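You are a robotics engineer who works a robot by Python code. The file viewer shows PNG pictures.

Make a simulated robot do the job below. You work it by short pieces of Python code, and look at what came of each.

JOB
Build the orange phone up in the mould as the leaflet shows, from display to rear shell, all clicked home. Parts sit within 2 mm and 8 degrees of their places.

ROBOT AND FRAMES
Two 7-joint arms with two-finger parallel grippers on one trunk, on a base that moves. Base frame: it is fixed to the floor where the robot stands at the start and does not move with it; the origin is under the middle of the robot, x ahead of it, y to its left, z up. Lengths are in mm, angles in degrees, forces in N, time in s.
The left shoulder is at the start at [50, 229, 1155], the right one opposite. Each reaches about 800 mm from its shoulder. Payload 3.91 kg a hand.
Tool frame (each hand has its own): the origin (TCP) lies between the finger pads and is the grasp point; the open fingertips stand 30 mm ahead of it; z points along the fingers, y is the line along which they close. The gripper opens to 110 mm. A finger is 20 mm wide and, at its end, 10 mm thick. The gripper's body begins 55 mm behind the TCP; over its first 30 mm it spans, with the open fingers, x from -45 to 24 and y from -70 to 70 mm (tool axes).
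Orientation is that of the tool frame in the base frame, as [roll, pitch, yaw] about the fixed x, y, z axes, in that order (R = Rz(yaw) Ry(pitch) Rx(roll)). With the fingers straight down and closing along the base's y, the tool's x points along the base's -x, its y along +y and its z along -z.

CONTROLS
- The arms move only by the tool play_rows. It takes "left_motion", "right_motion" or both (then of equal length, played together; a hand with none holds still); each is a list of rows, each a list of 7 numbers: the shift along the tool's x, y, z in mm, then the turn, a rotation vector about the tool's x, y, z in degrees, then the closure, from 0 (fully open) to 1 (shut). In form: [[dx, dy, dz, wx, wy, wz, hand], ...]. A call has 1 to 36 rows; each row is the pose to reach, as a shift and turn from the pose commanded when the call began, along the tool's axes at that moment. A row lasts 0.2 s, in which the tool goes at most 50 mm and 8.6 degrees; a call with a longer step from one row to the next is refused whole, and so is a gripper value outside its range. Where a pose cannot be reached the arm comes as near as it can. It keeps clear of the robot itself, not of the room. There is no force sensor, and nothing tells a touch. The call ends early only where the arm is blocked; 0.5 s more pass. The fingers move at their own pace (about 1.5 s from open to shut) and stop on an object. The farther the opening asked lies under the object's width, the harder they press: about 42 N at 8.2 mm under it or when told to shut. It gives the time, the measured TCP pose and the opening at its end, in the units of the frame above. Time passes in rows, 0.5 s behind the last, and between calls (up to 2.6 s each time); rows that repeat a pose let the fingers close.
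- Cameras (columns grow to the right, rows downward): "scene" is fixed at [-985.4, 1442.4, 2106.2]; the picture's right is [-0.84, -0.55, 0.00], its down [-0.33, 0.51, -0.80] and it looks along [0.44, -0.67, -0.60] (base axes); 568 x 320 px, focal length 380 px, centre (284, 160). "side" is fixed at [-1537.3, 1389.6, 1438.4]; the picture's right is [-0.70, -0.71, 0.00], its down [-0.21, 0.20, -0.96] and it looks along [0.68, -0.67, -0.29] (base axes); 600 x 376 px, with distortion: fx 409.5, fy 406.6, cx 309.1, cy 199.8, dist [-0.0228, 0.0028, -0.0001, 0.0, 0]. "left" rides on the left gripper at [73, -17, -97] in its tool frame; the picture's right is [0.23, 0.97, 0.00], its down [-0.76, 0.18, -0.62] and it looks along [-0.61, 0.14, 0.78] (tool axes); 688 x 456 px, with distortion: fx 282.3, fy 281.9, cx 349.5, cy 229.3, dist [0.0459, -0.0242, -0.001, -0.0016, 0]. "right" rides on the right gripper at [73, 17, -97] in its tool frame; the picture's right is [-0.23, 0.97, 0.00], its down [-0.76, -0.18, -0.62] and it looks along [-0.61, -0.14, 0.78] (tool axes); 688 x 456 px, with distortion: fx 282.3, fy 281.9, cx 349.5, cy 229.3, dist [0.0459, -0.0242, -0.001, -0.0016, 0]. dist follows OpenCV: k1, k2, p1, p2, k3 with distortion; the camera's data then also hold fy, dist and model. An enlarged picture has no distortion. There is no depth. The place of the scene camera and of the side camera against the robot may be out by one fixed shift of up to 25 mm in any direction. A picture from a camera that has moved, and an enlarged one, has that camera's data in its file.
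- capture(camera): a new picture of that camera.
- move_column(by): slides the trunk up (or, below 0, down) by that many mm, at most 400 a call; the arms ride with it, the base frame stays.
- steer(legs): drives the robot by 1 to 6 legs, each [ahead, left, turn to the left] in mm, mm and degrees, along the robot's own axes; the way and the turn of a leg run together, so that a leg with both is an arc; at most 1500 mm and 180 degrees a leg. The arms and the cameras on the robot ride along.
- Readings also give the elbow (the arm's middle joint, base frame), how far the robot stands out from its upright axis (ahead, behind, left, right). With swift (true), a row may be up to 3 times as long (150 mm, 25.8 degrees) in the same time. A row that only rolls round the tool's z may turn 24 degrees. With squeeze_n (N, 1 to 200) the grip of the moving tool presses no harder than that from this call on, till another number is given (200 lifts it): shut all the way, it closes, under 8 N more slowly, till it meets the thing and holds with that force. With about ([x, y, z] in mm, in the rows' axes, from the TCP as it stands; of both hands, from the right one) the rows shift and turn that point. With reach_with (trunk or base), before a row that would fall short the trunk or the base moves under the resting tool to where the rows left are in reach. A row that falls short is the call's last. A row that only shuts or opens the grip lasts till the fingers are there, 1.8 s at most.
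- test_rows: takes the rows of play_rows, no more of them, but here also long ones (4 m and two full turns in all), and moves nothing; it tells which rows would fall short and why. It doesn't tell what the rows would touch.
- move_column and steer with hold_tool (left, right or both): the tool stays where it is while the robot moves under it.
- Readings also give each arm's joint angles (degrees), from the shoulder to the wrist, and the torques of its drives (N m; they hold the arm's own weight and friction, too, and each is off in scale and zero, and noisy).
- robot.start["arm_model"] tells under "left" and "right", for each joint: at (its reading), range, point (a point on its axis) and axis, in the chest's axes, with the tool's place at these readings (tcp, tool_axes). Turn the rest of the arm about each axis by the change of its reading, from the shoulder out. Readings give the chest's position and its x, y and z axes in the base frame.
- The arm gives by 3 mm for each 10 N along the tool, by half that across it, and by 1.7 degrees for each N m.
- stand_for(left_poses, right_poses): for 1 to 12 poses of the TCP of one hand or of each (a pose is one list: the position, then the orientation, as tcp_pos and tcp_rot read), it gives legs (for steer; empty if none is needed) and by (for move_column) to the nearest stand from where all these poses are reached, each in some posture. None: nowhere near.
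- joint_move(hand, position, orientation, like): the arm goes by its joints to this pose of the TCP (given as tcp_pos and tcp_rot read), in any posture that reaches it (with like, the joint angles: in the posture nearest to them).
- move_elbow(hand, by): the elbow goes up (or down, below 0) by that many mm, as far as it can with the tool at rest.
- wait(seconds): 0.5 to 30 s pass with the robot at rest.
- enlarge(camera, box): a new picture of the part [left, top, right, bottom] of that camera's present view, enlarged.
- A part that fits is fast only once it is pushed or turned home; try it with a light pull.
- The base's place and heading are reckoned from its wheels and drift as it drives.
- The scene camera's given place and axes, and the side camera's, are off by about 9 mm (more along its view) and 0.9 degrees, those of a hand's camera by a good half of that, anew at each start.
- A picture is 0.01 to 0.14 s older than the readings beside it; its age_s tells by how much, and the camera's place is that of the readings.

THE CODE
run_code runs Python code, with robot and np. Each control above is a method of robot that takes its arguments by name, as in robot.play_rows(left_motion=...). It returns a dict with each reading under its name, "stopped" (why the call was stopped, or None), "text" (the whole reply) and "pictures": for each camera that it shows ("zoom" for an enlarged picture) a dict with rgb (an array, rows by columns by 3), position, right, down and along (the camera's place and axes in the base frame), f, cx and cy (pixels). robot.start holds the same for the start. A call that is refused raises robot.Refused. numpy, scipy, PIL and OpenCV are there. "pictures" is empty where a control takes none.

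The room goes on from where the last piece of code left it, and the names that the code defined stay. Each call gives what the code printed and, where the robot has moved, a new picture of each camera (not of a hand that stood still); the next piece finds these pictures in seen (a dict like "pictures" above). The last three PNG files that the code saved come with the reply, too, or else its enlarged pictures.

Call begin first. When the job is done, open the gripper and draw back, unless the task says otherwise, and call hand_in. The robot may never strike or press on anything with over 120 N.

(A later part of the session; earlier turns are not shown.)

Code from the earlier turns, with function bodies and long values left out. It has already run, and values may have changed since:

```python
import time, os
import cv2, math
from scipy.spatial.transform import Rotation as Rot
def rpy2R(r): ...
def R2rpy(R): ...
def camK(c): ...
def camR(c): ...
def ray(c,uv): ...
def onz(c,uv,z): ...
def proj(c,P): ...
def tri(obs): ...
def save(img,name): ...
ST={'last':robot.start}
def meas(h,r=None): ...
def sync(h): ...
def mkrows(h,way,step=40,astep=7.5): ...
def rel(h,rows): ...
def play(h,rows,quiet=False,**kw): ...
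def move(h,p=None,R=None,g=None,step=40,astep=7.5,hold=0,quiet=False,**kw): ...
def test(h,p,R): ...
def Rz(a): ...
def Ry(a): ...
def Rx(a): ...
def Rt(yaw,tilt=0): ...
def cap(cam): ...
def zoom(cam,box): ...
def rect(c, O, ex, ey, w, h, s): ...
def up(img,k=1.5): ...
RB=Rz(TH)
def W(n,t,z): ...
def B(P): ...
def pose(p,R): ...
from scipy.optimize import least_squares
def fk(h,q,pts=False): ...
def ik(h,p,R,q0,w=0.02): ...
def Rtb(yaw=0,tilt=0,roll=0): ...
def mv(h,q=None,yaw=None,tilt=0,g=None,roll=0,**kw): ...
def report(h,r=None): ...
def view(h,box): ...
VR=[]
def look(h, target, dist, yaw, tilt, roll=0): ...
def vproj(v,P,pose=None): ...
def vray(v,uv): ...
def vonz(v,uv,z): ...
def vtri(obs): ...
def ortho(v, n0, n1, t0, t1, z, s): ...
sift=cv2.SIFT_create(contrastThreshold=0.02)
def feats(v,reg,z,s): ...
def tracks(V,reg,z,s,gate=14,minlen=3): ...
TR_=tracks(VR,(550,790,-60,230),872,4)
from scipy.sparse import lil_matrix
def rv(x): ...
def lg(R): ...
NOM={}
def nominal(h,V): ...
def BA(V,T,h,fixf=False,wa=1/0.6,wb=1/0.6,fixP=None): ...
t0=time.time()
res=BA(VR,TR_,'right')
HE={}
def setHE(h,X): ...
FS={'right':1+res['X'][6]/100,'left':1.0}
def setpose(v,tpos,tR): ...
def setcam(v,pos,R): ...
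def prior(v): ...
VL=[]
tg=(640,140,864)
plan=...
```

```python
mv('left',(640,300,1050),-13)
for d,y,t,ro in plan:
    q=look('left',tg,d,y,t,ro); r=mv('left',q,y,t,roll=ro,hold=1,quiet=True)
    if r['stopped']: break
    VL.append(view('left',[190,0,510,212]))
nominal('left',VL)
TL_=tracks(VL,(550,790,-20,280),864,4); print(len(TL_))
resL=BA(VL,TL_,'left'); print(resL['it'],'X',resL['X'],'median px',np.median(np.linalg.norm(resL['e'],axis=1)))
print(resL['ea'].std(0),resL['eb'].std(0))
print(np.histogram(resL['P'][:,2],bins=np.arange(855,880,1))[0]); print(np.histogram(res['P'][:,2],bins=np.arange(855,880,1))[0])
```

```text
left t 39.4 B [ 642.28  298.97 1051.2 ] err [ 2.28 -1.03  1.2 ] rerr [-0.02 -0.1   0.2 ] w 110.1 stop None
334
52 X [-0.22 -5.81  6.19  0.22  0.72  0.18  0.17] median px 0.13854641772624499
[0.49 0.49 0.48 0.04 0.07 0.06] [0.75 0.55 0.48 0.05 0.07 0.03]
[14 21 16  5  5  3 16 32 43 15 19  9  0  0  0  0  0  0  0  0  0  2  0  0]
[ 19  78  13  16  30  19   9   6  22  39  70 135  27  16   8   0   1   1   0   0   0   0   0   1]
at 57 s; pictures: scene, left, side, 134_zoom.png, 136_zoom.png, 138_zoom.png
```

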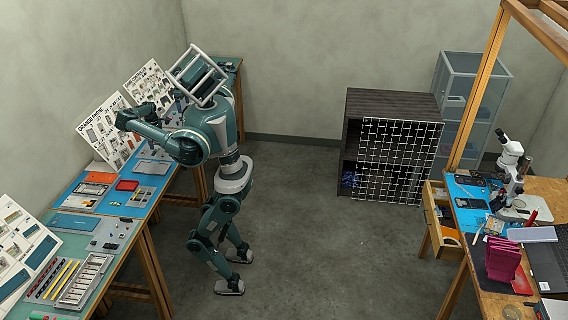

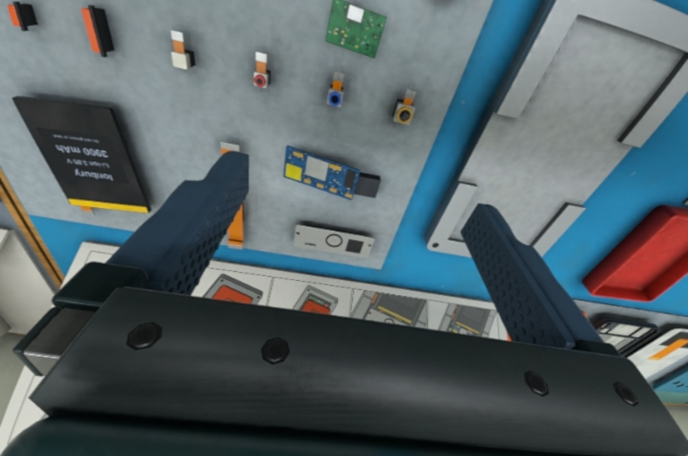

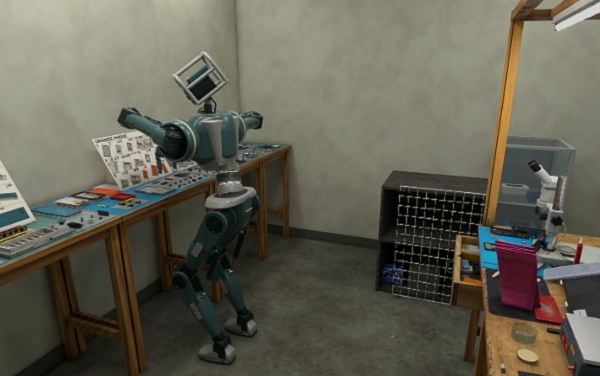

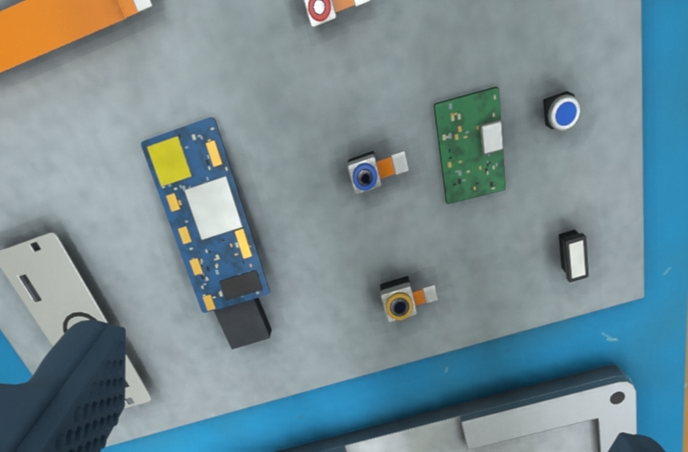

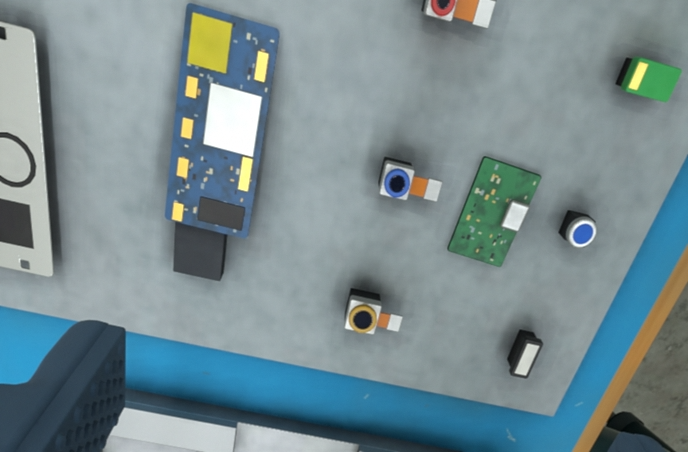

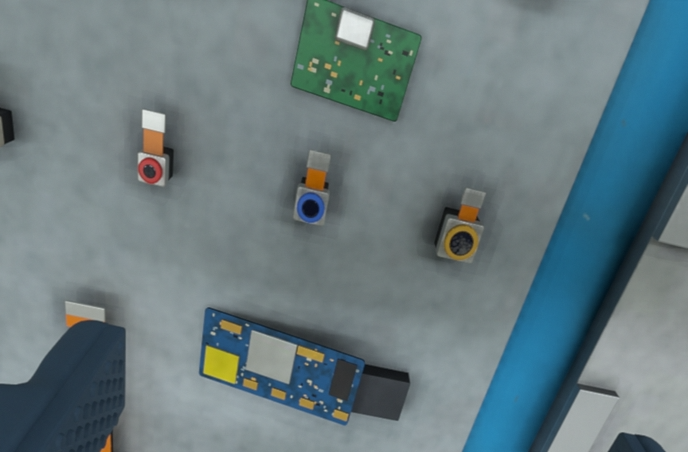

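```python
setHE('left',resL['X']); FS['left']=1+resL['X'][6]/100
mv('left',(640,420,1020),-13)
qo=look('left',(640,230,930),260,-103,55); print(qo,test('left',W(*qo),Rtb(-103,55)))
qo=look('left',(640,230,930),260,-75,55); print(qo,test('left',W(*qo),Rtb(-75,55)))
for y in (-103,-75):
    qo=look('left',(640,230,930),260,y,55)
    x,e=ik('left',W(*qo),Rtb(y,55),np.array(ST['last']['left_joint angles'])); print(x,e,B(fk('left',x,True))[[3,5]])
```

```text
left t 58.7 B [ 640.1   420.15 1019.1 ] err [ 0.1   0.15 -0.9 ] rerr [-0.07 -0.29  0.  ] w 110.1 stop None
[ 668.75  349.74 1021.23] every row is in reach
[ 609.17  349.22 1021.23] every row is in reach
[ 54.07  47.34 -49.73 108.36 114.33 -73.85 -53.4 ] 0.00022240805668221928 [[ 500.43  705.18 1043.59]
 [ 703.78  501.44 1130.15]]
[ 44.49  63.42 -47.92 138.15  87.58 -49.46 -12.39] 0.0012635217418561723 [[ 429.14  757.38 1063.94]
 [ 568.89  499.61 1130.15]]
at 59 s; pictures: scene, left, side
```

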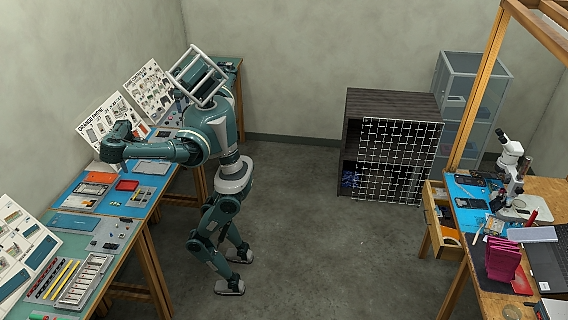

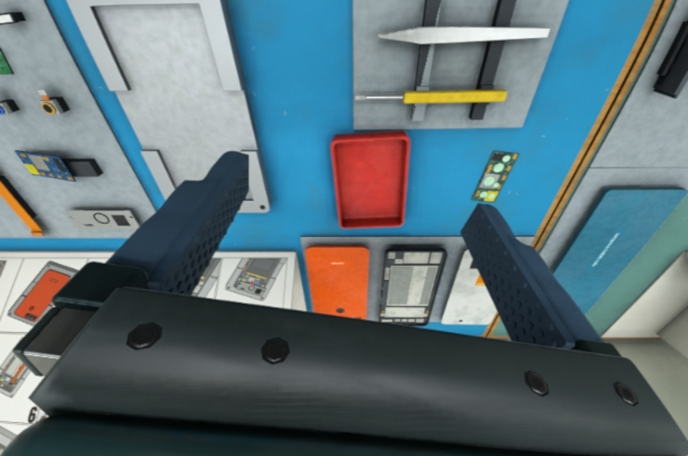

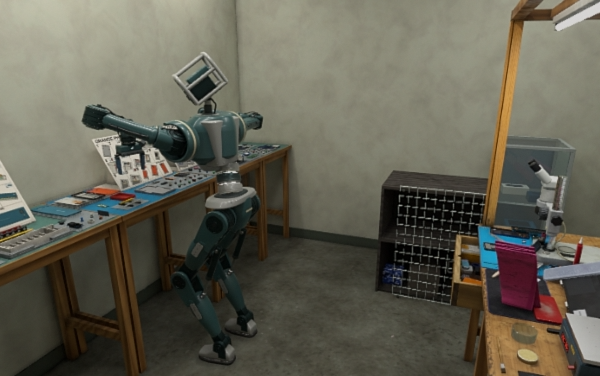

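```python
mv('left',(668,380,1000),-103,62)
mv('right',(640,150,975),-90,g=0.85,hold=6)
def boxfor(h,P,marg=0,minw=114):
    p,R=meas(h); o,Rc=HE[h]; tR=RB.T@R; pos=B(p)+tR@o; Rr=Rc@tR.T
    Q=(np.asarray(P,float).reshape(-1,3)-pos)@Rr.T
    uv,_=cv2.projectPoints(Q,np.zeros(3),np.zeros(3),np.array([[282.3,0,349.5],[0,281.9,229.3],[0,0,1]]),np.array([0.0459,-0.0242,-0.001,-0.0016,0]))
    uv=uv.reshape(-1,2); lo=uv.min(0)-marg; hi=uv.max(0)+marg; c=(lo+hi)/2
    w=min(688,max(hi[0]-lo[0],(hi[1]-lo[1])*688/452,minw)); hh=w*452/688
    x0=np.clip(c[0]-w/2,0,688-w); y0=np.clip(c[1]-hh/2,0,456-hh)
    return [x0,y0,x0+w,y0+hh]
def V(h,box=None,P=None,marg=0,minw=114):
    v=view(h,box if box is not None else boxfor(h,P,marg,minw)); v['f']*=FS[h]; setpose(v,*prior(v)); return v
def flip(im): return im[::-1,::-1]
v1=V('left',P=[(640,150,960)]); save(up(flip(v1['rgb'])),'a.png')
```

```text
left t 62.1 B [ 666.3   379.21 1000.3 ] err [-1.7  -0.79  0.3 ] rerr [-0.23 -0.09  0.07] w 110.1 stop None
right t 65.7 B [639.13 150.38 976.4 ] err [-0.87  0.38  1.4 ] rerr [ 0.1 -0.  -0.2] w 16.6 stop None
at 66 s; pictures: scene, right, left, side, a.png
```

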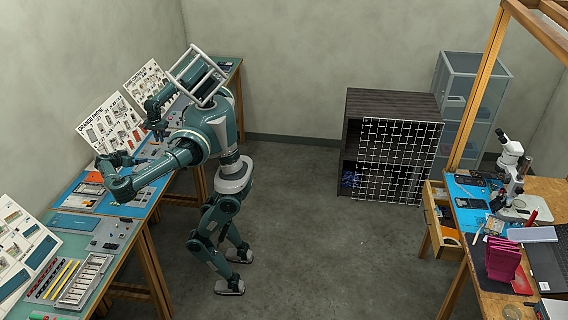

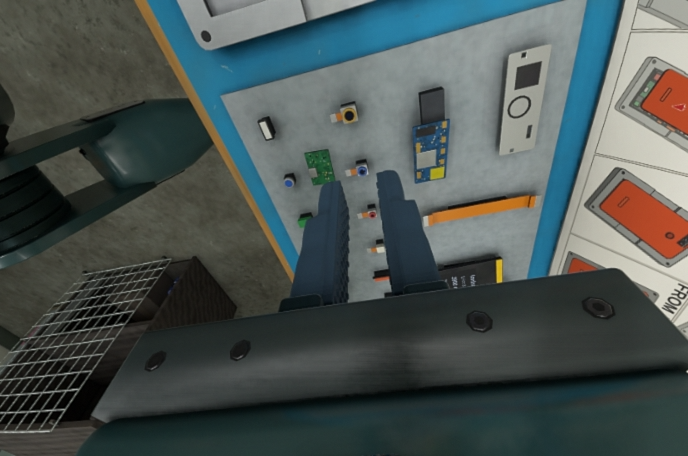

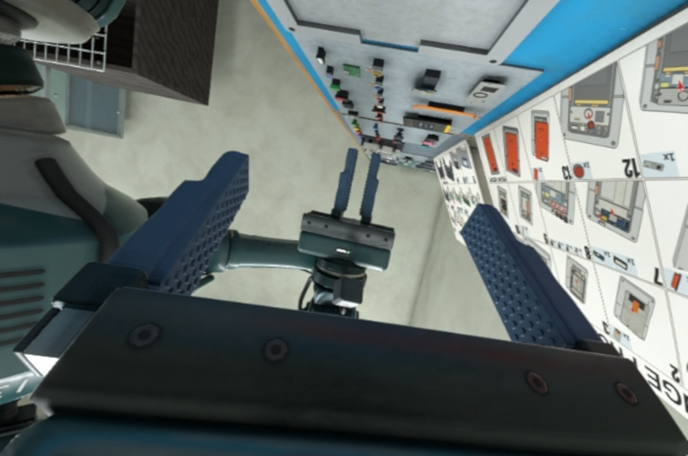

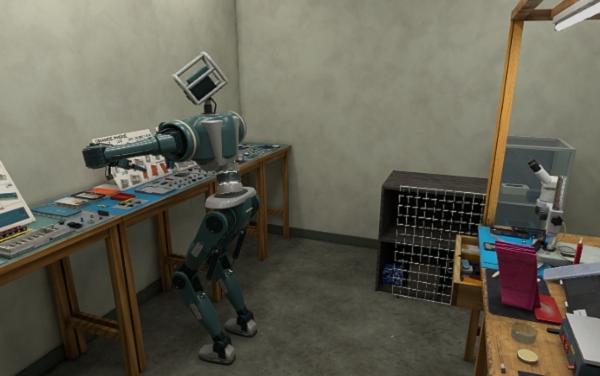

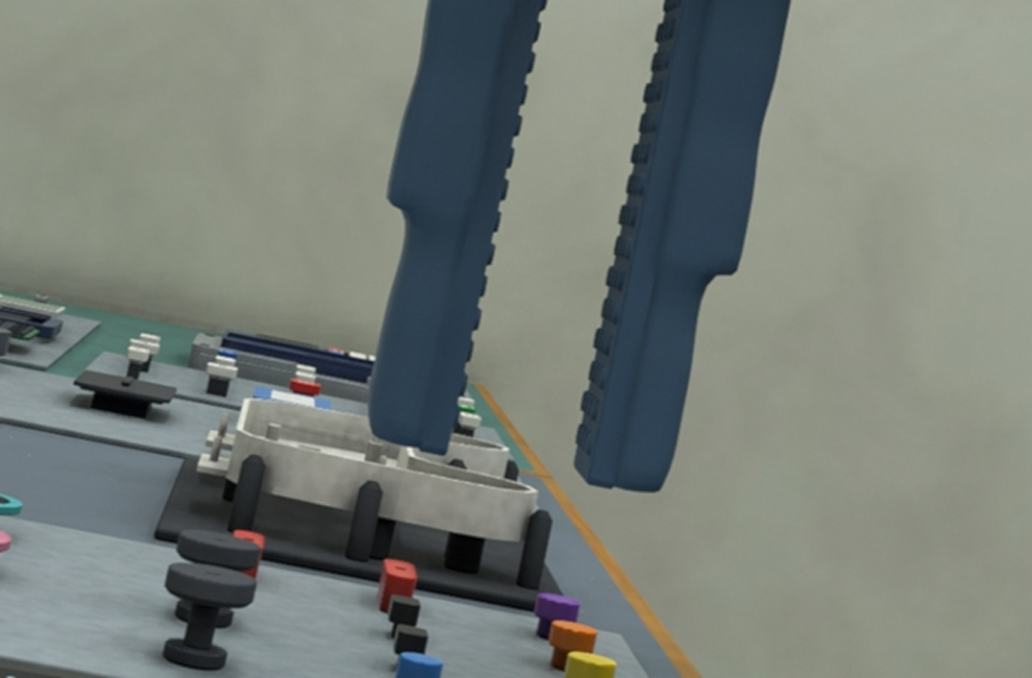

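```python
FB=[290,140,430,232]
f1=V('right',FB); f1['w']=ST['last']['right_grip_width']
mv('right',(640,230,975),0,g=0.85,hold=1)
v2=V('left',P=[(640,230,960)])
def plane(v,O,ex,ey,w,h,s):
    xs,ys=np.meshgrid((np.arange(int(w*s))+.5)/s,(np.arange(int(h*s))+.5)/s)
    uv=vproj(v,np.array(O)+xs[...,None]*np.array(ex)+ys[...,None]*np.array(ey)).astype('f4')
    return cv2.remap(v['rgb'],uv[...,0],uv[...,1],cv2.INTER_CUBIC)
a=plane(v2,(660,240,975),(-1,0,0),(0,0,-1),40,40,14); b=plane(v1,(665,155,975),(-1,0,0),(0,0,-1),50,40,14)
save(np.hstack([a,b]),'a.png'); save(up(f1['rgb']),'b.png')
```

```text
right t 68.6 B [639.42 229.63 974.9 ] err [-0.58 -0.37 -0.1 ] rerr [-0.4 -0.1  0.2] w 16.6 stop None
at 69 s; pictures: scene, right, side, a.png, b.png
```

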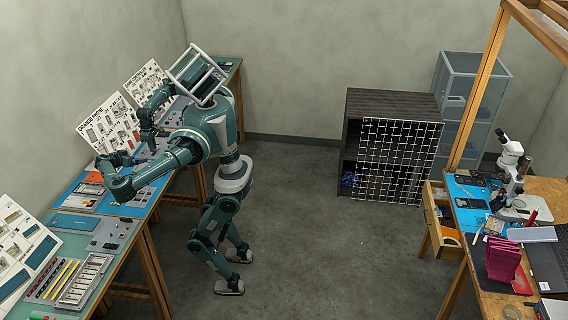

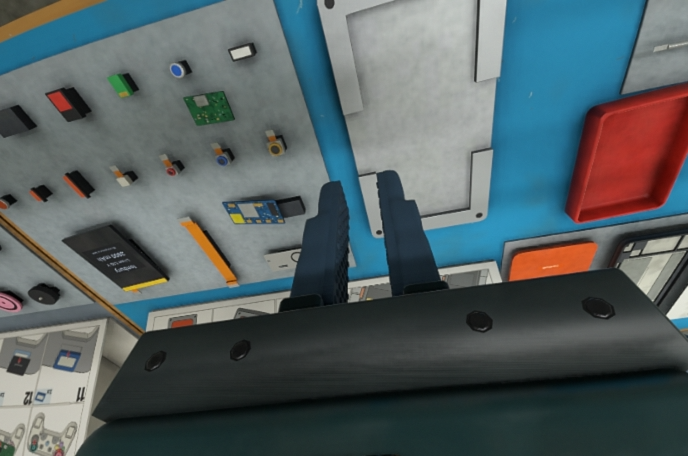

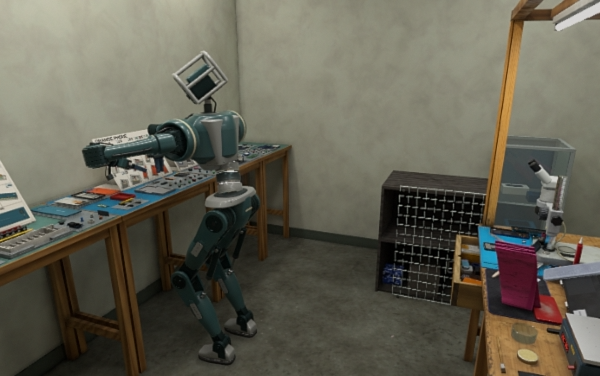

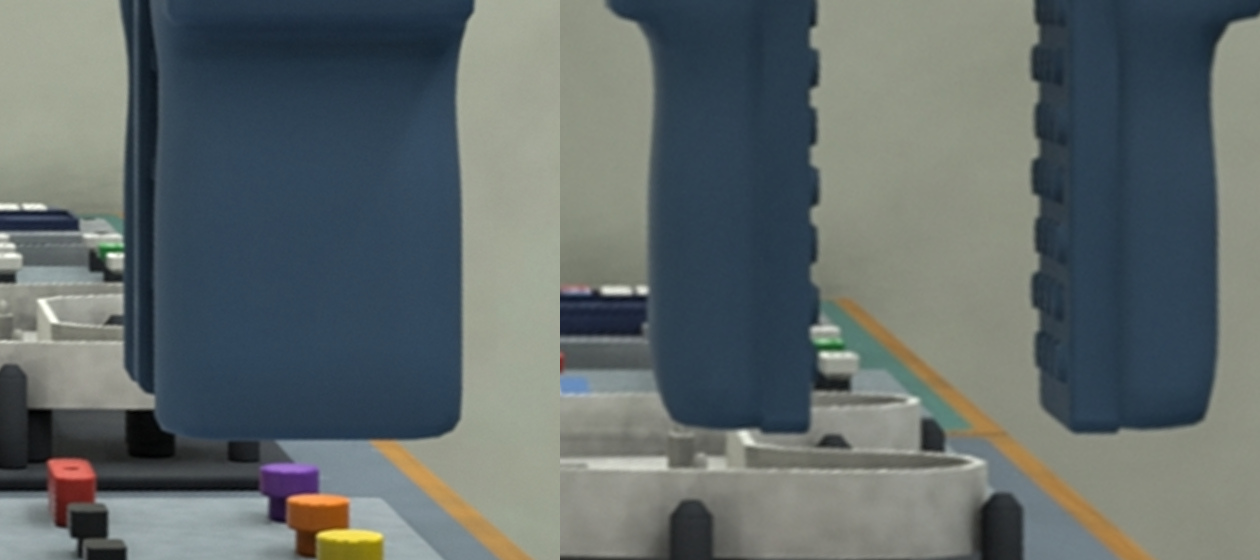

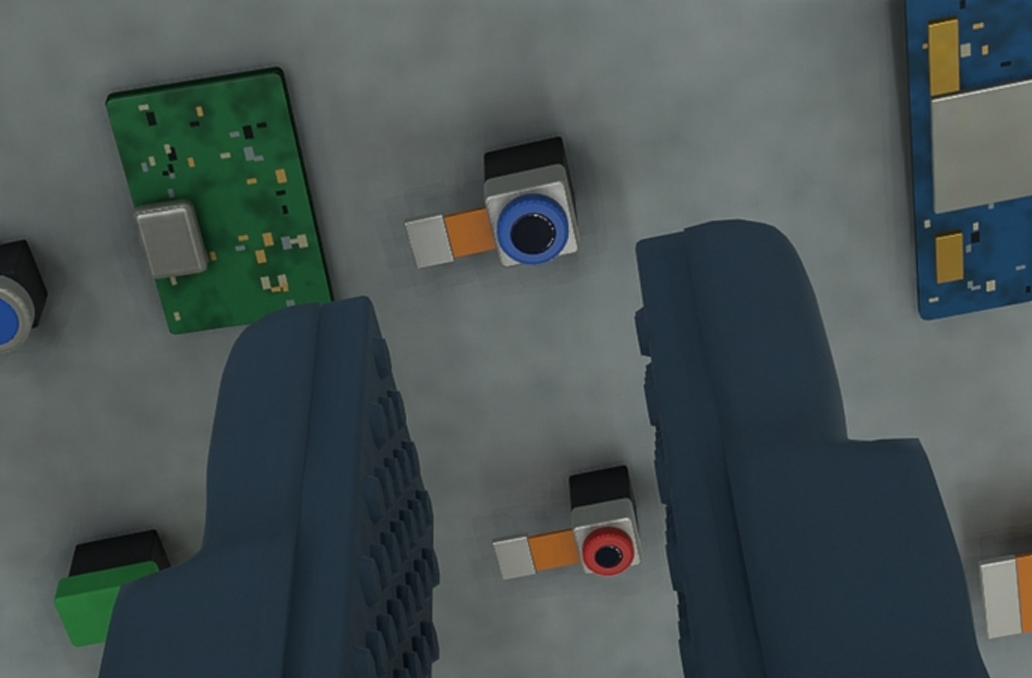

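```python
def T2B(v,P): return v['T']+np.asarray(P,float)@v['TR'].T
def tbox(h,P,marg=0,minw=114):
    p,R=meas(h); return boxfor(h,B(p)+np.asarray(P,float).reshape(-1,3)@(RB.T@R).T,marg,minw)
def grip(h,w,n=1,**kw):
    g=float(np.clip(1-w/110,0,1)); return move(h,g=g,hold=n,quiet=True,**kw)
FP={'left':[],'right':[]}
for h in ('right','left'):
    if h=='left':
        mv('right',(620,20,1000),0,quiet=True); mv('left',(640,380,1020),-13,quiet=True); mv('left',(660,290,975),0,quiet=True)
    for w in (20,50,80,110):
        grip(h,w,2); ww=ST['last'][h+'_grip_width']
        for s in (-1,1):
            v=V(h,tbox(h,[(10,s*(ww/2+3),30)])); v['w']=ww; v['s']=s; FP[h].append(v)
def fstrip(v,zz=30,sc=20):
    setpose(v,v['T'],v['TR'])
    return plane(v,T2B(v,(5,v['s']*(v['w']/2-3),zz)),v['TR']@np.array([0,v['s'],0]),v['TR']@np.array([1,0,0]),15,9,sc)
def fshow(name):
    rows=[]
    for h in ('right','left'):
        for s in (-1,1):
            ims=[fstrip(v) for v in FP[h] if v['s']==s]
            for im in ims: im[100,::4]=(255,0,0); im[::4,60]=(255,0,0)
            rows.append(np.hstack(ims))
    save(np.vstack(rows),name)
print([v['w'] for h in FP for v in FP[h]]); fshow('a.png')
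```

```text
[19.4, 19.4, 50.6, 50.6, 79.6, 79.6, 109.8, 109.8, 19.5, 19.5, 50.0, 50.0, 79.6, 79.6, 109.7, 109.7]
at 85 s; pictures: scene, right, left, side, a.png
```

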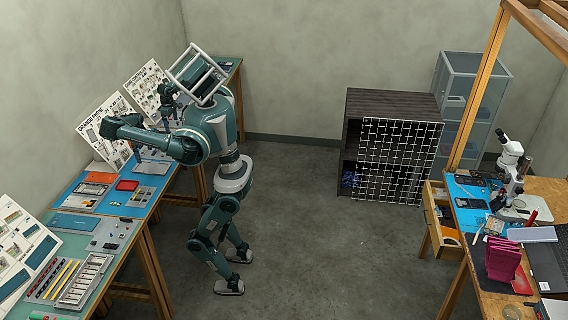

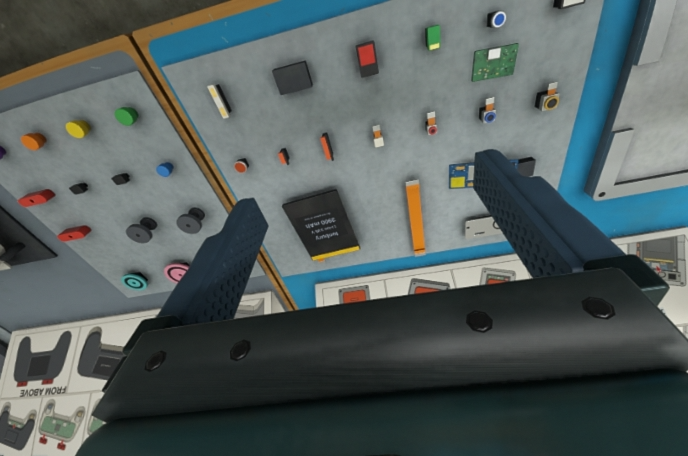

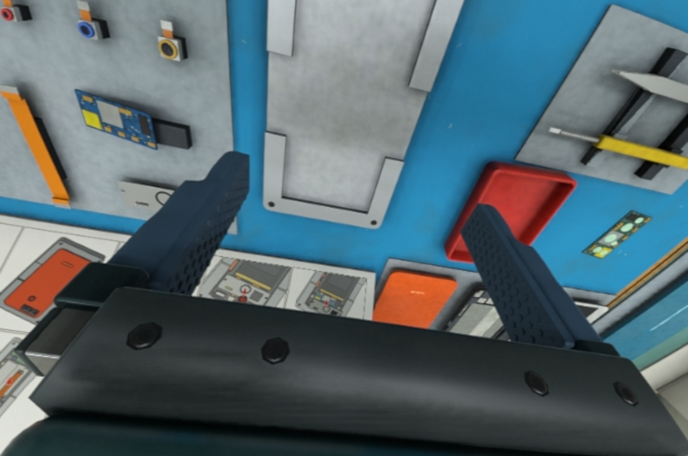

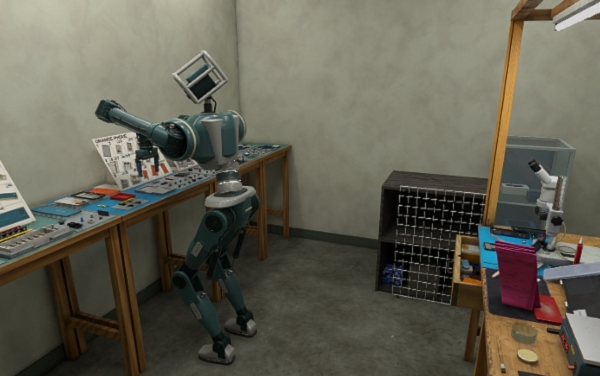

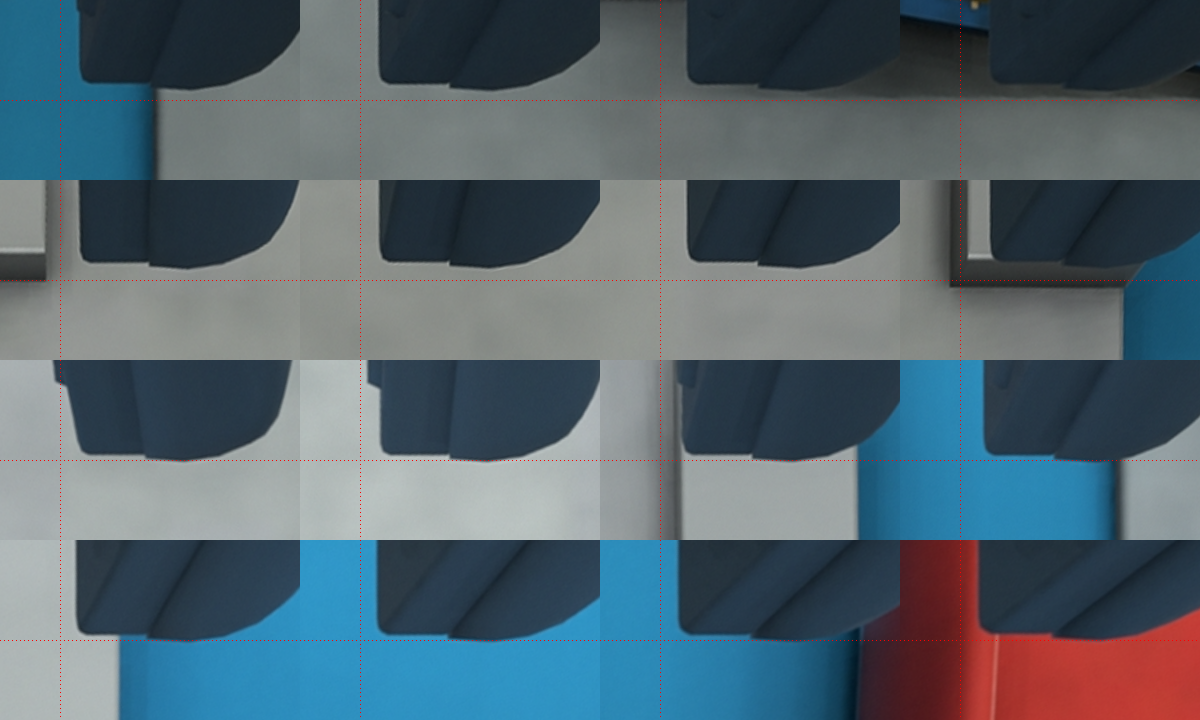

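```python
XR=res['X'].copy(); XR[2]+=1.6; XL=resL['X'].copy(); XL[2]+=0.9
setHE('right',XR); setHE('left',XL)
for v,p,R in zip(VR,res['p'],res['R']): v['f']=614.3*FS['right']; setcam(v,p-[0,0,1.55],R)
for v,p,R in zip(VL,resL['p'],resL['R']): v['f']=614.3*FS['left']; setcam(v,p-[0,0,0.9],R)
def gray(im): return cv2.cvtColor(im,cv2.COLOR_RGB2GRAY).astype('f4')
def matmask(im,m,s):
    f=cv2.GaussianBlur(im.astype('f4'),(0,0),0.3*s); g=f.mean(2); sat=(f.max(2)-f.min(2))/(g+1)
    gr=np.hypot(cv2.Sobel(g,cv2.CV_32F,1,0),cv2.Sobel(g,cv2.CV_32F,0,1))/8*s/(g+1)
    ok=m&(sat<0.16)&(g>50)&(gr<0.07)
    return cv2.erode(ok.astype('u1'),cv2.getStructuringElement(cv2.MORPH_ELLIPSE,(int(4*s)|1,)*2))>0
def bandp(im,ok,s,s1=0.6,s2=3.0):
    g=np.log(gray(im)+5); w=ok.astype('f4')
    def nb(sg): return cv2.GaussianBlur(g*w,(0,0),sg*s)/(cv2.GaussianBlur(w,(0,0),sg*s)+1e-4)
    return (nb(s1)-nb(s2))*w
reg=(560,760,0,210); s=3
for z in np.arange(850,857,1.):
    A=[]
    for v in VR:
        im,m=ortho(v,*reg,z,s); ok=matmask(im,m,s); A.append((bandp(im,ok,s),ok))
    sc=[]
    for i in range(1,10):
        ok=A[0][1]&A[i][1]; a=np.clip(A[0][0][ok],-.02,.02);b=np.clip(A[i][0][ok],-.02,.02); sc.append(np.corrcoef(a,b)[0,1])
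    print(z,np.array(sc),np.mean(sc))
save(np.clip(128+np.hstack([A[0][0],A[7][0]])*4000,0,255).astype('u1'),'a.png')
```

```text
850.0 [0.77 0.73 0.83 0.73 0.74 0.84 0.7  0.58 0.85] 0.751389172308968
851.0 [0.82 0.8  0.86 0.8  0.81 0.87 0.79 0.72 0.86] 0.8146309462960255
852.0 [0.86 0.86 0.88 0.85 0.87 0.89 0.85 0.82 0.86] 0.8600967031070759
853.0 [0.88 0.89 0.89 0.88 0.89 0.89 0.89 0.88 0.87] 0.8819551471816616
854.0 [0.88 0.88 0.89 0.87 0.88 0.89 0.88 0.88 0.87] 0.8796874043699598
855.0 [0.86 0.85 0.88 0.84 0.84 0.88 0.84 0.81 0.86] 0.8517661674772959
856.0 [0.82 0.79 0.87 0.79 0.76 0.86 0.77 0.71 0.86] 0.8023735335376918
at 85 s; pictures: a.png
```

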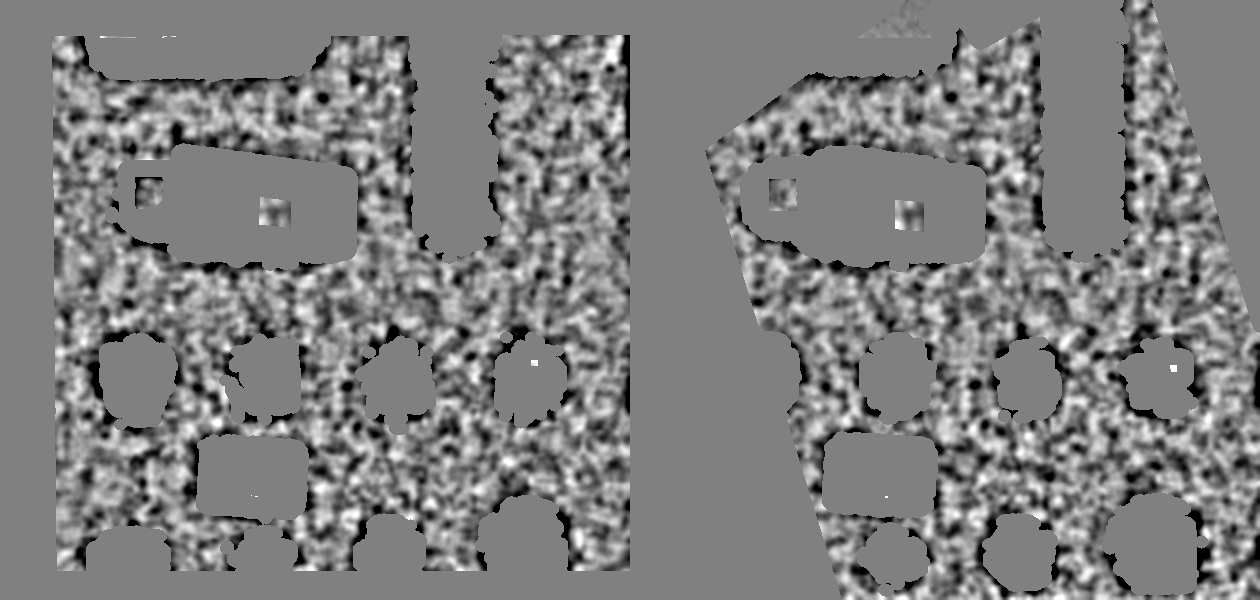

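```python
def bluemask(im,m,s):
    f=cv2.GaussianBlur(im.astype('f4'),(0,0),0.3*s); g=f.mean(2)
    gr=np.hypot(cv2.Sobel(g,cv2.CV_32F,1,0),cv2.Sobel(g,cv2.CV_32F,0,1))/8*s/(g+1)
    ok=m&(f[...,2]>1.8*f[...,0])&(f[...,1]>1.5*f[...,0])&(f[...,2]>90)&(gr<0.07)
    return cv2.erode(ok.astype('u1'),cv2.getStructuringElement(cv2.MORPH_ELLIPSE,(int(4*s)|1,)*2))>0
VM=[]
WB=[150,0,550,263]
for tgt,d,y,t in [((640,277,860),250,-13,0),((640,277,860),230,-13,-20),((600,277,860),190,0,0),((690,277,860),190,0,0),((640,277,860),220,50,0),((640,277,860),220,-60,0),((640,230,860),220,-13,0),((640,340,860),220,-13,0)]:
    q=look('left',tgt,d,y,t); r=mv('left',q,y,t,hold=1,quiet=True)
    if r['stopped']: break
    VM.append(V('left',WB))
reg=(530,770,190,390); s=3
for z in np.arange(846,855,1.):
    A=[]
    for v in VM:
        im,m=ortho(v,*reg,z,s); ok=bluemask(im,m,s); A.append((bandp(im,ok,s),ok))
    sc=[]
    for i in range(1,8):
        ok=A[0][1]&A[i][1]; a=np.clip(A[0][0][ok],-.02,.02);b=np.clip(A[i][0][ok],-.02,.02); sc.append(np.corrcoef(a,b)[0,1])
    print(z,np.array(sc),np.mean(sc))
save(np.clip(128+np.hstack([A[0][0],A[4][0]])*8000,0,255).astype('u1'),'a.png')
save(np.hstack([ortho(VM[i],*reg,862,3)[0] for i in (0,1)]),'b.png')
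```

```text
846.0 [0.52 0.5  0.41 0.47 0.55 0.52 0.48] 0.4930613219740262
847.0 [0.53 0.5  0.44 0.49 0.57 0.54 0.51] 0.5114110302292862
848.0 [0.53 0.53 0.46 0.5  0.61 0.56 0.53] 0.5322632232908324
849.0 [0.53 0.54 0.49 0.5  0.63 0.57 0.55] 0.5446687785859524
850.0 [0.54 0.55 0.51 0.47 0.64 0.56 0.56] 0.5491997302734822
851.0 [0.55 0.57 0.45 0.44 0.65 0.58 0.56] 0.5436034869603426
852.0 [0.51 0.58 0.41 0.42 0.66 0.58 0.58] 0.5340242461694101
853.0 [0.53 0.58 0.35 0.37 0.65 0.57 0.57] 0.5167378267260082
854.0 [0.58 0.55 0.35 0.34 0.64 0.55 0.53] 0.5055732327349522
at 98 s; pictures: scene, left, side, a.png, b.png
```

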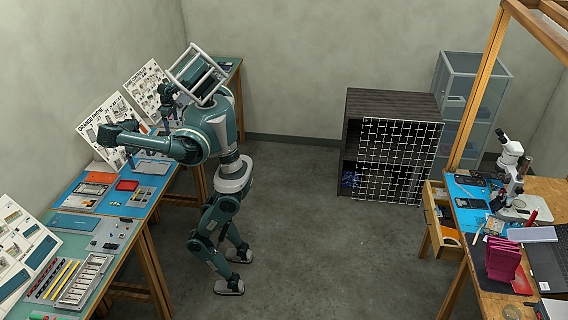

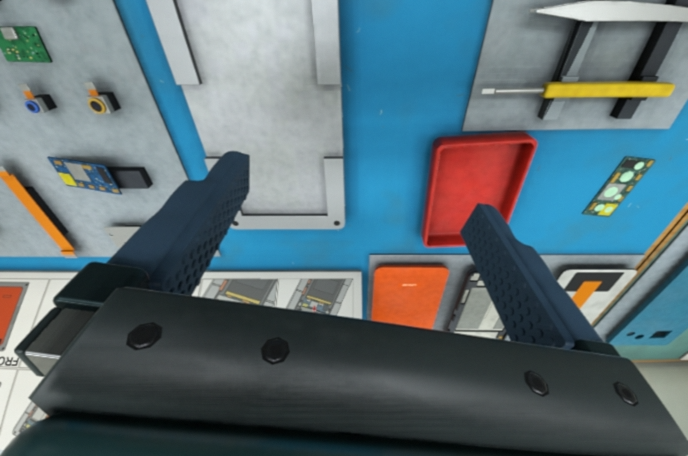

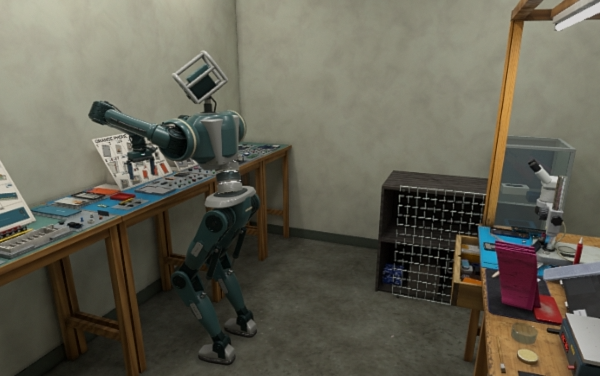

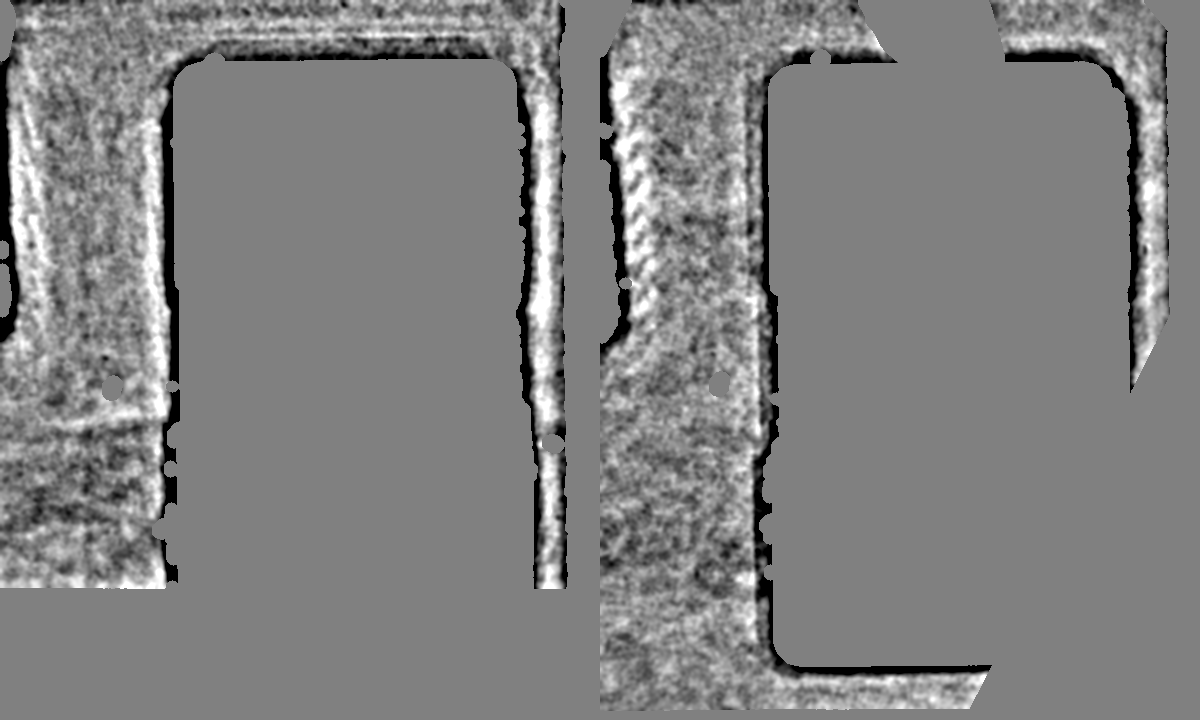

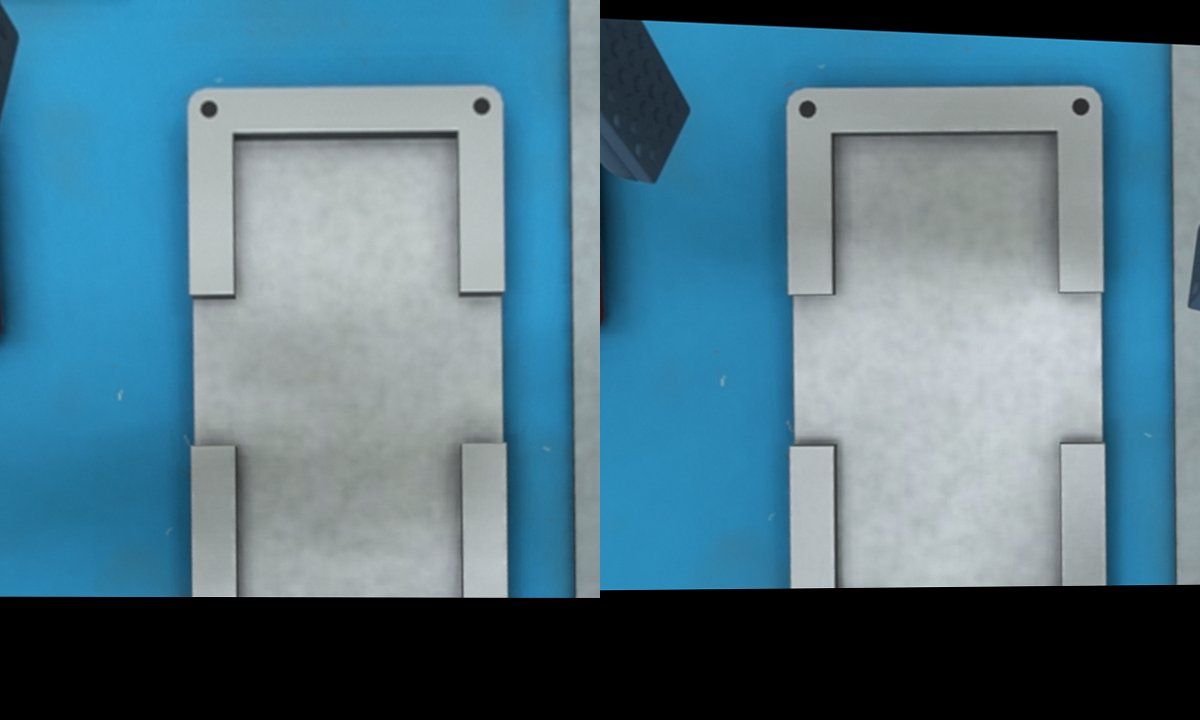

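```python
class Map:
    def __init__(s,reg,z,sc=3,keep=None):
        s.reg=reg;s.z=z;s.s=sc;sh=(int(round((reg[1]-reg[0])*sc)),int(round((reg[3]-reg[2])*sc)))
        s.A=np.zeros(sh,'f4');s.Wt=np.zeros(sh,'f4')
    def get(s,v):
        im,m=ortho(v,*s.reg,s.z,s.s); 
        ts,ns=np.meshgrid(s.reg[3]-(np.arange(m.shape[1])+.5)/s.s,s.reg[1]-(np.arange(m.shape[0])+.5)/s.s)
        P=np.stack([ns,ts,np.full_like(ns,s.z)],-1); Q=(P-v['pos'])@v['R'].T; m&=Q[...,2]>20
        if m.sum()<500: return None,m,None
        ok=matmask(im,m,s.s)
        Pt=(P-v['T'])@v['TR']; o=HE[v['h']][0]; k=(-55-o[2])/np.maximum(Pt[...,2]-o[2],1); ok&=(o[0]+(Pt[...,0]-o[0])*k)>27   # gripper body
        return np.clip(bandp(im,ok,s.s),-.02,.02),ok,P
    def add(s,v):
        a,ok,P=s.get(v)
        if a is None: return
        w=ok*np.minimum(cv2.distanceTransform(ok.astype('u1'),cv2.DIST_L2,3)/s.s/4,1)*(200/np.linalg.norm(P-v['pos'],axis=2))**2
        s.A+=(a*w).astype('f4'); s.Wt+=w.astype('f4')
    def match(s,v,rad=2.5,ps=16,st=8):
        a,ok,P=s.get(v); out=[]
        if a is None: return out
        ref=s.A/(s.Wt+1e-3); rok=s.Wt>0.1; ref=ref*rok; r=int(rad*s.s); k=int(ps*s.s/2); both=(ok&rok).astype('f4')
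        for i in range(k+r,a.shape[0]-k-r,int(st*s.s)):
            for j in range(k+r,a.shape[1]-k-r,int(st*s.s)):
                mk=both[i-k:i+k+1,j-k:j+k+1]
                if mk.mean()<0.6: continue
                c=cv2.matchTemplate(a[i-k-r:i+k+r+1,j-k-r:j+k+r+1],ref[i-k:i+k+1,j-k:j+k+1],cv2.TM_CCOEFF_NORMED,mask=mk)
                c=np.nan_to_num(c,nan=0,posinf=0,neginf=0); y,x=np.unravel_index(np.argmax(c),c.shape)
                if c[y,x]<0.62 or not(0<y<2*r and 0<x<2*r): continue
                dy=y-r+0.5*(c[y-1,x]-c[y+1,x])/(c[y-1,x]-2*c[y,x]+c[y+1,x]); dx=x-r+0.5*(c[y,x-1]-c[y,x+1])/(c[y,x-1]-2*c[y,x]+c[y,x+1])
                Pm=P[i,j]; Po=Pm-np.array([dy,dx,0])/s.s; d=(Po-v['pos'])@v['TR']-0
                d/=np.linalg.norm(d)
                out.append((Pm,np.array([1.,0,0]),d,0.15)); out.append((Pm,np.array([0,1.,0]),d,0.15))
        return out
def edgematch(v,E,rad=1.5,sig=0.08,dbg=None):
    # E: list of (P, normal (unit, horizontal), polarity, kind); returns constraints
    out=[]
    if not len(E): return out
    P=np.array([e[0] for e in E]);N=np.array([e[1] for e in E]);Tn=np.c_[-N[:,1],N[:,0],np.zeros(len(N))]
    ss=np.arange(-rad-1,rad+1.01,0.05); al=np.linspace(-1,1,7)
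    G=P[:,None,None]+N[:,None,None]*ss[None,None,:,None]+Tn[:,None,None]*al[None,:,None,None]*np.array([e[4] for e in E])[:,None,None,None]
    uv=vproj(v,G).astype('f4'); H,Wd=v['rgb'].shape[:2]
    vis=((uv[...,0]>1)&(uv[...,0]<Wd-2)&(uv[...,1]>1)&(uv[...,1]<H-2)).all((1,2))&(((P-v['pos'])@v['R'].T)[:,2]>20)
    I=cv2.remap(v['rgb'].astype('f4'),uv[...,0].reshape(-1,len(ss)),uv[...,1].reshape(-1,len(ss)),cv2.INTER_LINEAR).reshape(len(E),7,len(ss),3).mean(1)
    from scipy.ndimage import gaussian_filter1d as gf
    D=gf(I[...,0],2.5,axis=1,order=1)/0.05
    for i,e in enumerate(E):
        if not vis[i]: continue
        d=D[i]*e[2]; j=20+np.argmax(d[20:-20])
        if j<=20 or j>=len(ss)-21: continue
        hi,lo=(I[i,j-14],I[i,j+14]) if e[2]<0 else (I[i,j+14],I[i,j-14])
        if d[j]<e[3]*hi[0] or hi[0]<60 or hi[2]>1.3*hi[0]: continue
        if lo[0]<62 and 1.25*lo[0]<lo[2]<2.0*lo[0]+3 and lo[2]<95 and e[5]: continue      # a finger
        x=ss[j]+0.05*0.5*(d[j-1]-d[j+1])/(d[j-1]-2*d[j]+d[j+1]-1e-9)
        dd=(P[i]+N[i]*x-v['pos'])@v['TR']; out.append((P[i],N[i],dd/np.linalg.norm(dd),sig))
        if dbg is not None: dbg.append((i,x))
    return out
BIAS={'right':np.zeros(3),'left':np.array([0,0,2.0])}
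def solve(vs,C,sp=0.8,sr=0.12):
    h=vs[0]['h']; o=HE[h][0]; pr=[prior(v) for v in vs]; p0=np.mean([p for p,_ in pr],0)+BIAS[h]; R0=pr[0][1]
    P=np.array([c[0] for c in C]);N=np.array([c[1] for c in C]);D=np.array([c[2] for c in C]);sg=np.array([c[3] for c in C])
    def er(x):
        R=rv(x[3:])@R0; c=p0+x[:3]+R@o; d=D@R.T; Q=c+d*((P[:,2]-c[2])/d[:,2])[:,None]; return ((Q-P)*N).sum(1)
    x=np.r_[vs[0]['T']-p0,lg(vs[0]['TR']@R0.T)]
    for sc_ in (8,3,1.5,1.5):
        e=er(x)/sg; w=1/np.sqrt(1+(e/sc_)**2)/sg*0.6
        for it in range(3):
            s=least_squares(lambda x:np.r_[er(x)*w,x[:3]/sp,x[3:]/sr],x,method='lm'); x=s.x
            e=er(x)/sg; w=1/np.sqrt(1+(e/sc_)**2)/sg*0.6
    cov=np.linalg.inv(s.jac.T@s.jac)
    for v in vs: setpose(v,p0+x[:3],rv(x[3:])@R0)
    return x,np.sqrt(np.diag(cov)),np.median(abs(er(x)))
MAPS={}; EDGES=[]
def loc(vs,maps=None,edges=None,quiet=False,init=True):
    if isinstance(vs,dict): vs=[vs]
    maps=list(MAPS.values()) if maps is None else maps; edges=EDGES if edges is None else edges
    if init:
        pr=[prior(v) for v in vs]
        for v in vs: setpose(v,np.mean([p for p,_ in pr],0)+BIAS[v['h']],pr[0][1])
    for rad,er_ in ((3.5,1.8),(1.4,0.6)):
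        C=[];ne=0
        for v in vs:
            for m in maps: C+=m.match(v,rad)
            e=edgematch(v,edges,er_); C+=e; ne+=len(e)
        if len(C)<6:
            if not quiet: print('  loc: no matches')
            return None
        x,sd,md=solve(vs,C)
    if not quiet: print('  loc T',vs[0]['T'],'d',x,'sd',sd[:3],'n',(len(C)-ne)//2,ne,'med %.3f'%md)
    return x
MAT=Map((545,775,-65,200),853.4); MAPS['mat']=MAT
for v in VR: MAT.add(v)
t0=time.time()
for v in VR[:5]:
    T=v['T'].copy(); w=dict(v); loc(w); print('     vs BA',w['T']-T)
print(time.time()-t0)
for v in VL: loc(v)
```

```text
loc T [ 643.05   99.1  1021.96] d [-0.43  0.44 -0.11  0.03 -0.04  0.01] sd [0.11 0.11 0.05] n 385 0 med 0.045
     vs BA [-0.16 -0.04 -0.06]
  loc T [681.32 104.85 974.27] d [-0.12 -0.72 -0.23  0.02  0.06  0.02] sd [0.14 0.11 0.07] n 283 0 med 0.044
     vs BA [-0.15  0.01  0.07]
  loc T [619.89  92.06 991.48] d [-0.1  -0.22 -0.57 -0.05 -0.05  0.02] sd [0.05 0.07 0.06] n 361 0 med 0.041
     vs BA [ 0.13  0.09 -0.04]
  loc T [649.15 107.29 992.12] d [-0.07  0.09  0.08  0.01 -0.08 -0.09] sd [0.09 0.1  0.05] n 333 0 med 0.040
     vs BA [-0.04 -0.   -0.02]
  loc T [662.94  64.39 975.83] d [-0.02 -0.42 -0.43 -0.04  0.07 -0.02] sd [0.09 0.08 0.07] n 292 0 med 0.044
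     vs BA [ 0.03  0.14 -0.  ]
49.235918283462524
  loc T [ 644.13  140.32 1018.14] d [-0.26 -0.52 -2.02  0.17 -0.04 -0.07] sd [0.13 0.13 0.08] n 297 0 med 0.052
  loc T [683.6  132.37 971.74] d [ 0.19 -0.75 -1.66  0.04 -0.07 -0.03] sd [0.18 0.16 0.09] n 200 0 med 0.053
  loc T [621.53 147.43 988.12] d [ 0.4  -0.01 -1.66  0.06 -0.09 -0.06] sd [0.06 0.08 0.07] n 289 0 med 0.057
  loc T [649.76 132.15 988.28] d [ 0.28 -0.22 -1.66  0.08 -0.1  -0.03] sd [0.12 0.11 0.06] n 264 0 med 0.055
  loc T [648.54 108.02 974.61] d [ 0.43  0.43 -1.21  0.02 -0.06 -0.05] sd [0.09 0.12 0.08] n 214 0 med 0.060
  loc T [663.51 174.62 972.62] d [ 1.47 -0.53 -0.78  0.05 -0.1  -0.01] sd [0.09 0.07 0.1 ] n 272 0 med 0.053
  loc T [649.31 148.42 988.49] d [-0.05 -0.57 -0.77  0.17 -0.02 -0.05] sd [0.14 0.16 0.08] n 209 0 med 0.052
  loc T [643.48 152.8  988.64] d [ 0.74  0.47 -1.89  0.1  -0.11 -0.02] sd [0.14 0.16 0.07] n 209 0 med 0.060
  loc T [636.33 154.64 979.14] d [-0.36  0.27 -1.15 -0.01  0.09 -0.08] sd [0.14 0.17 0.07] n 189 0 med 0.054
  loc T [660.72 145.01 959.91] d [-0.23  0.83 -1.85  0.11 -0.14 -0.03] sd [0.11 0.13 0.07] n 186 0 med 0.055
at 98 s; pictures: none, as the robot has not moved
```

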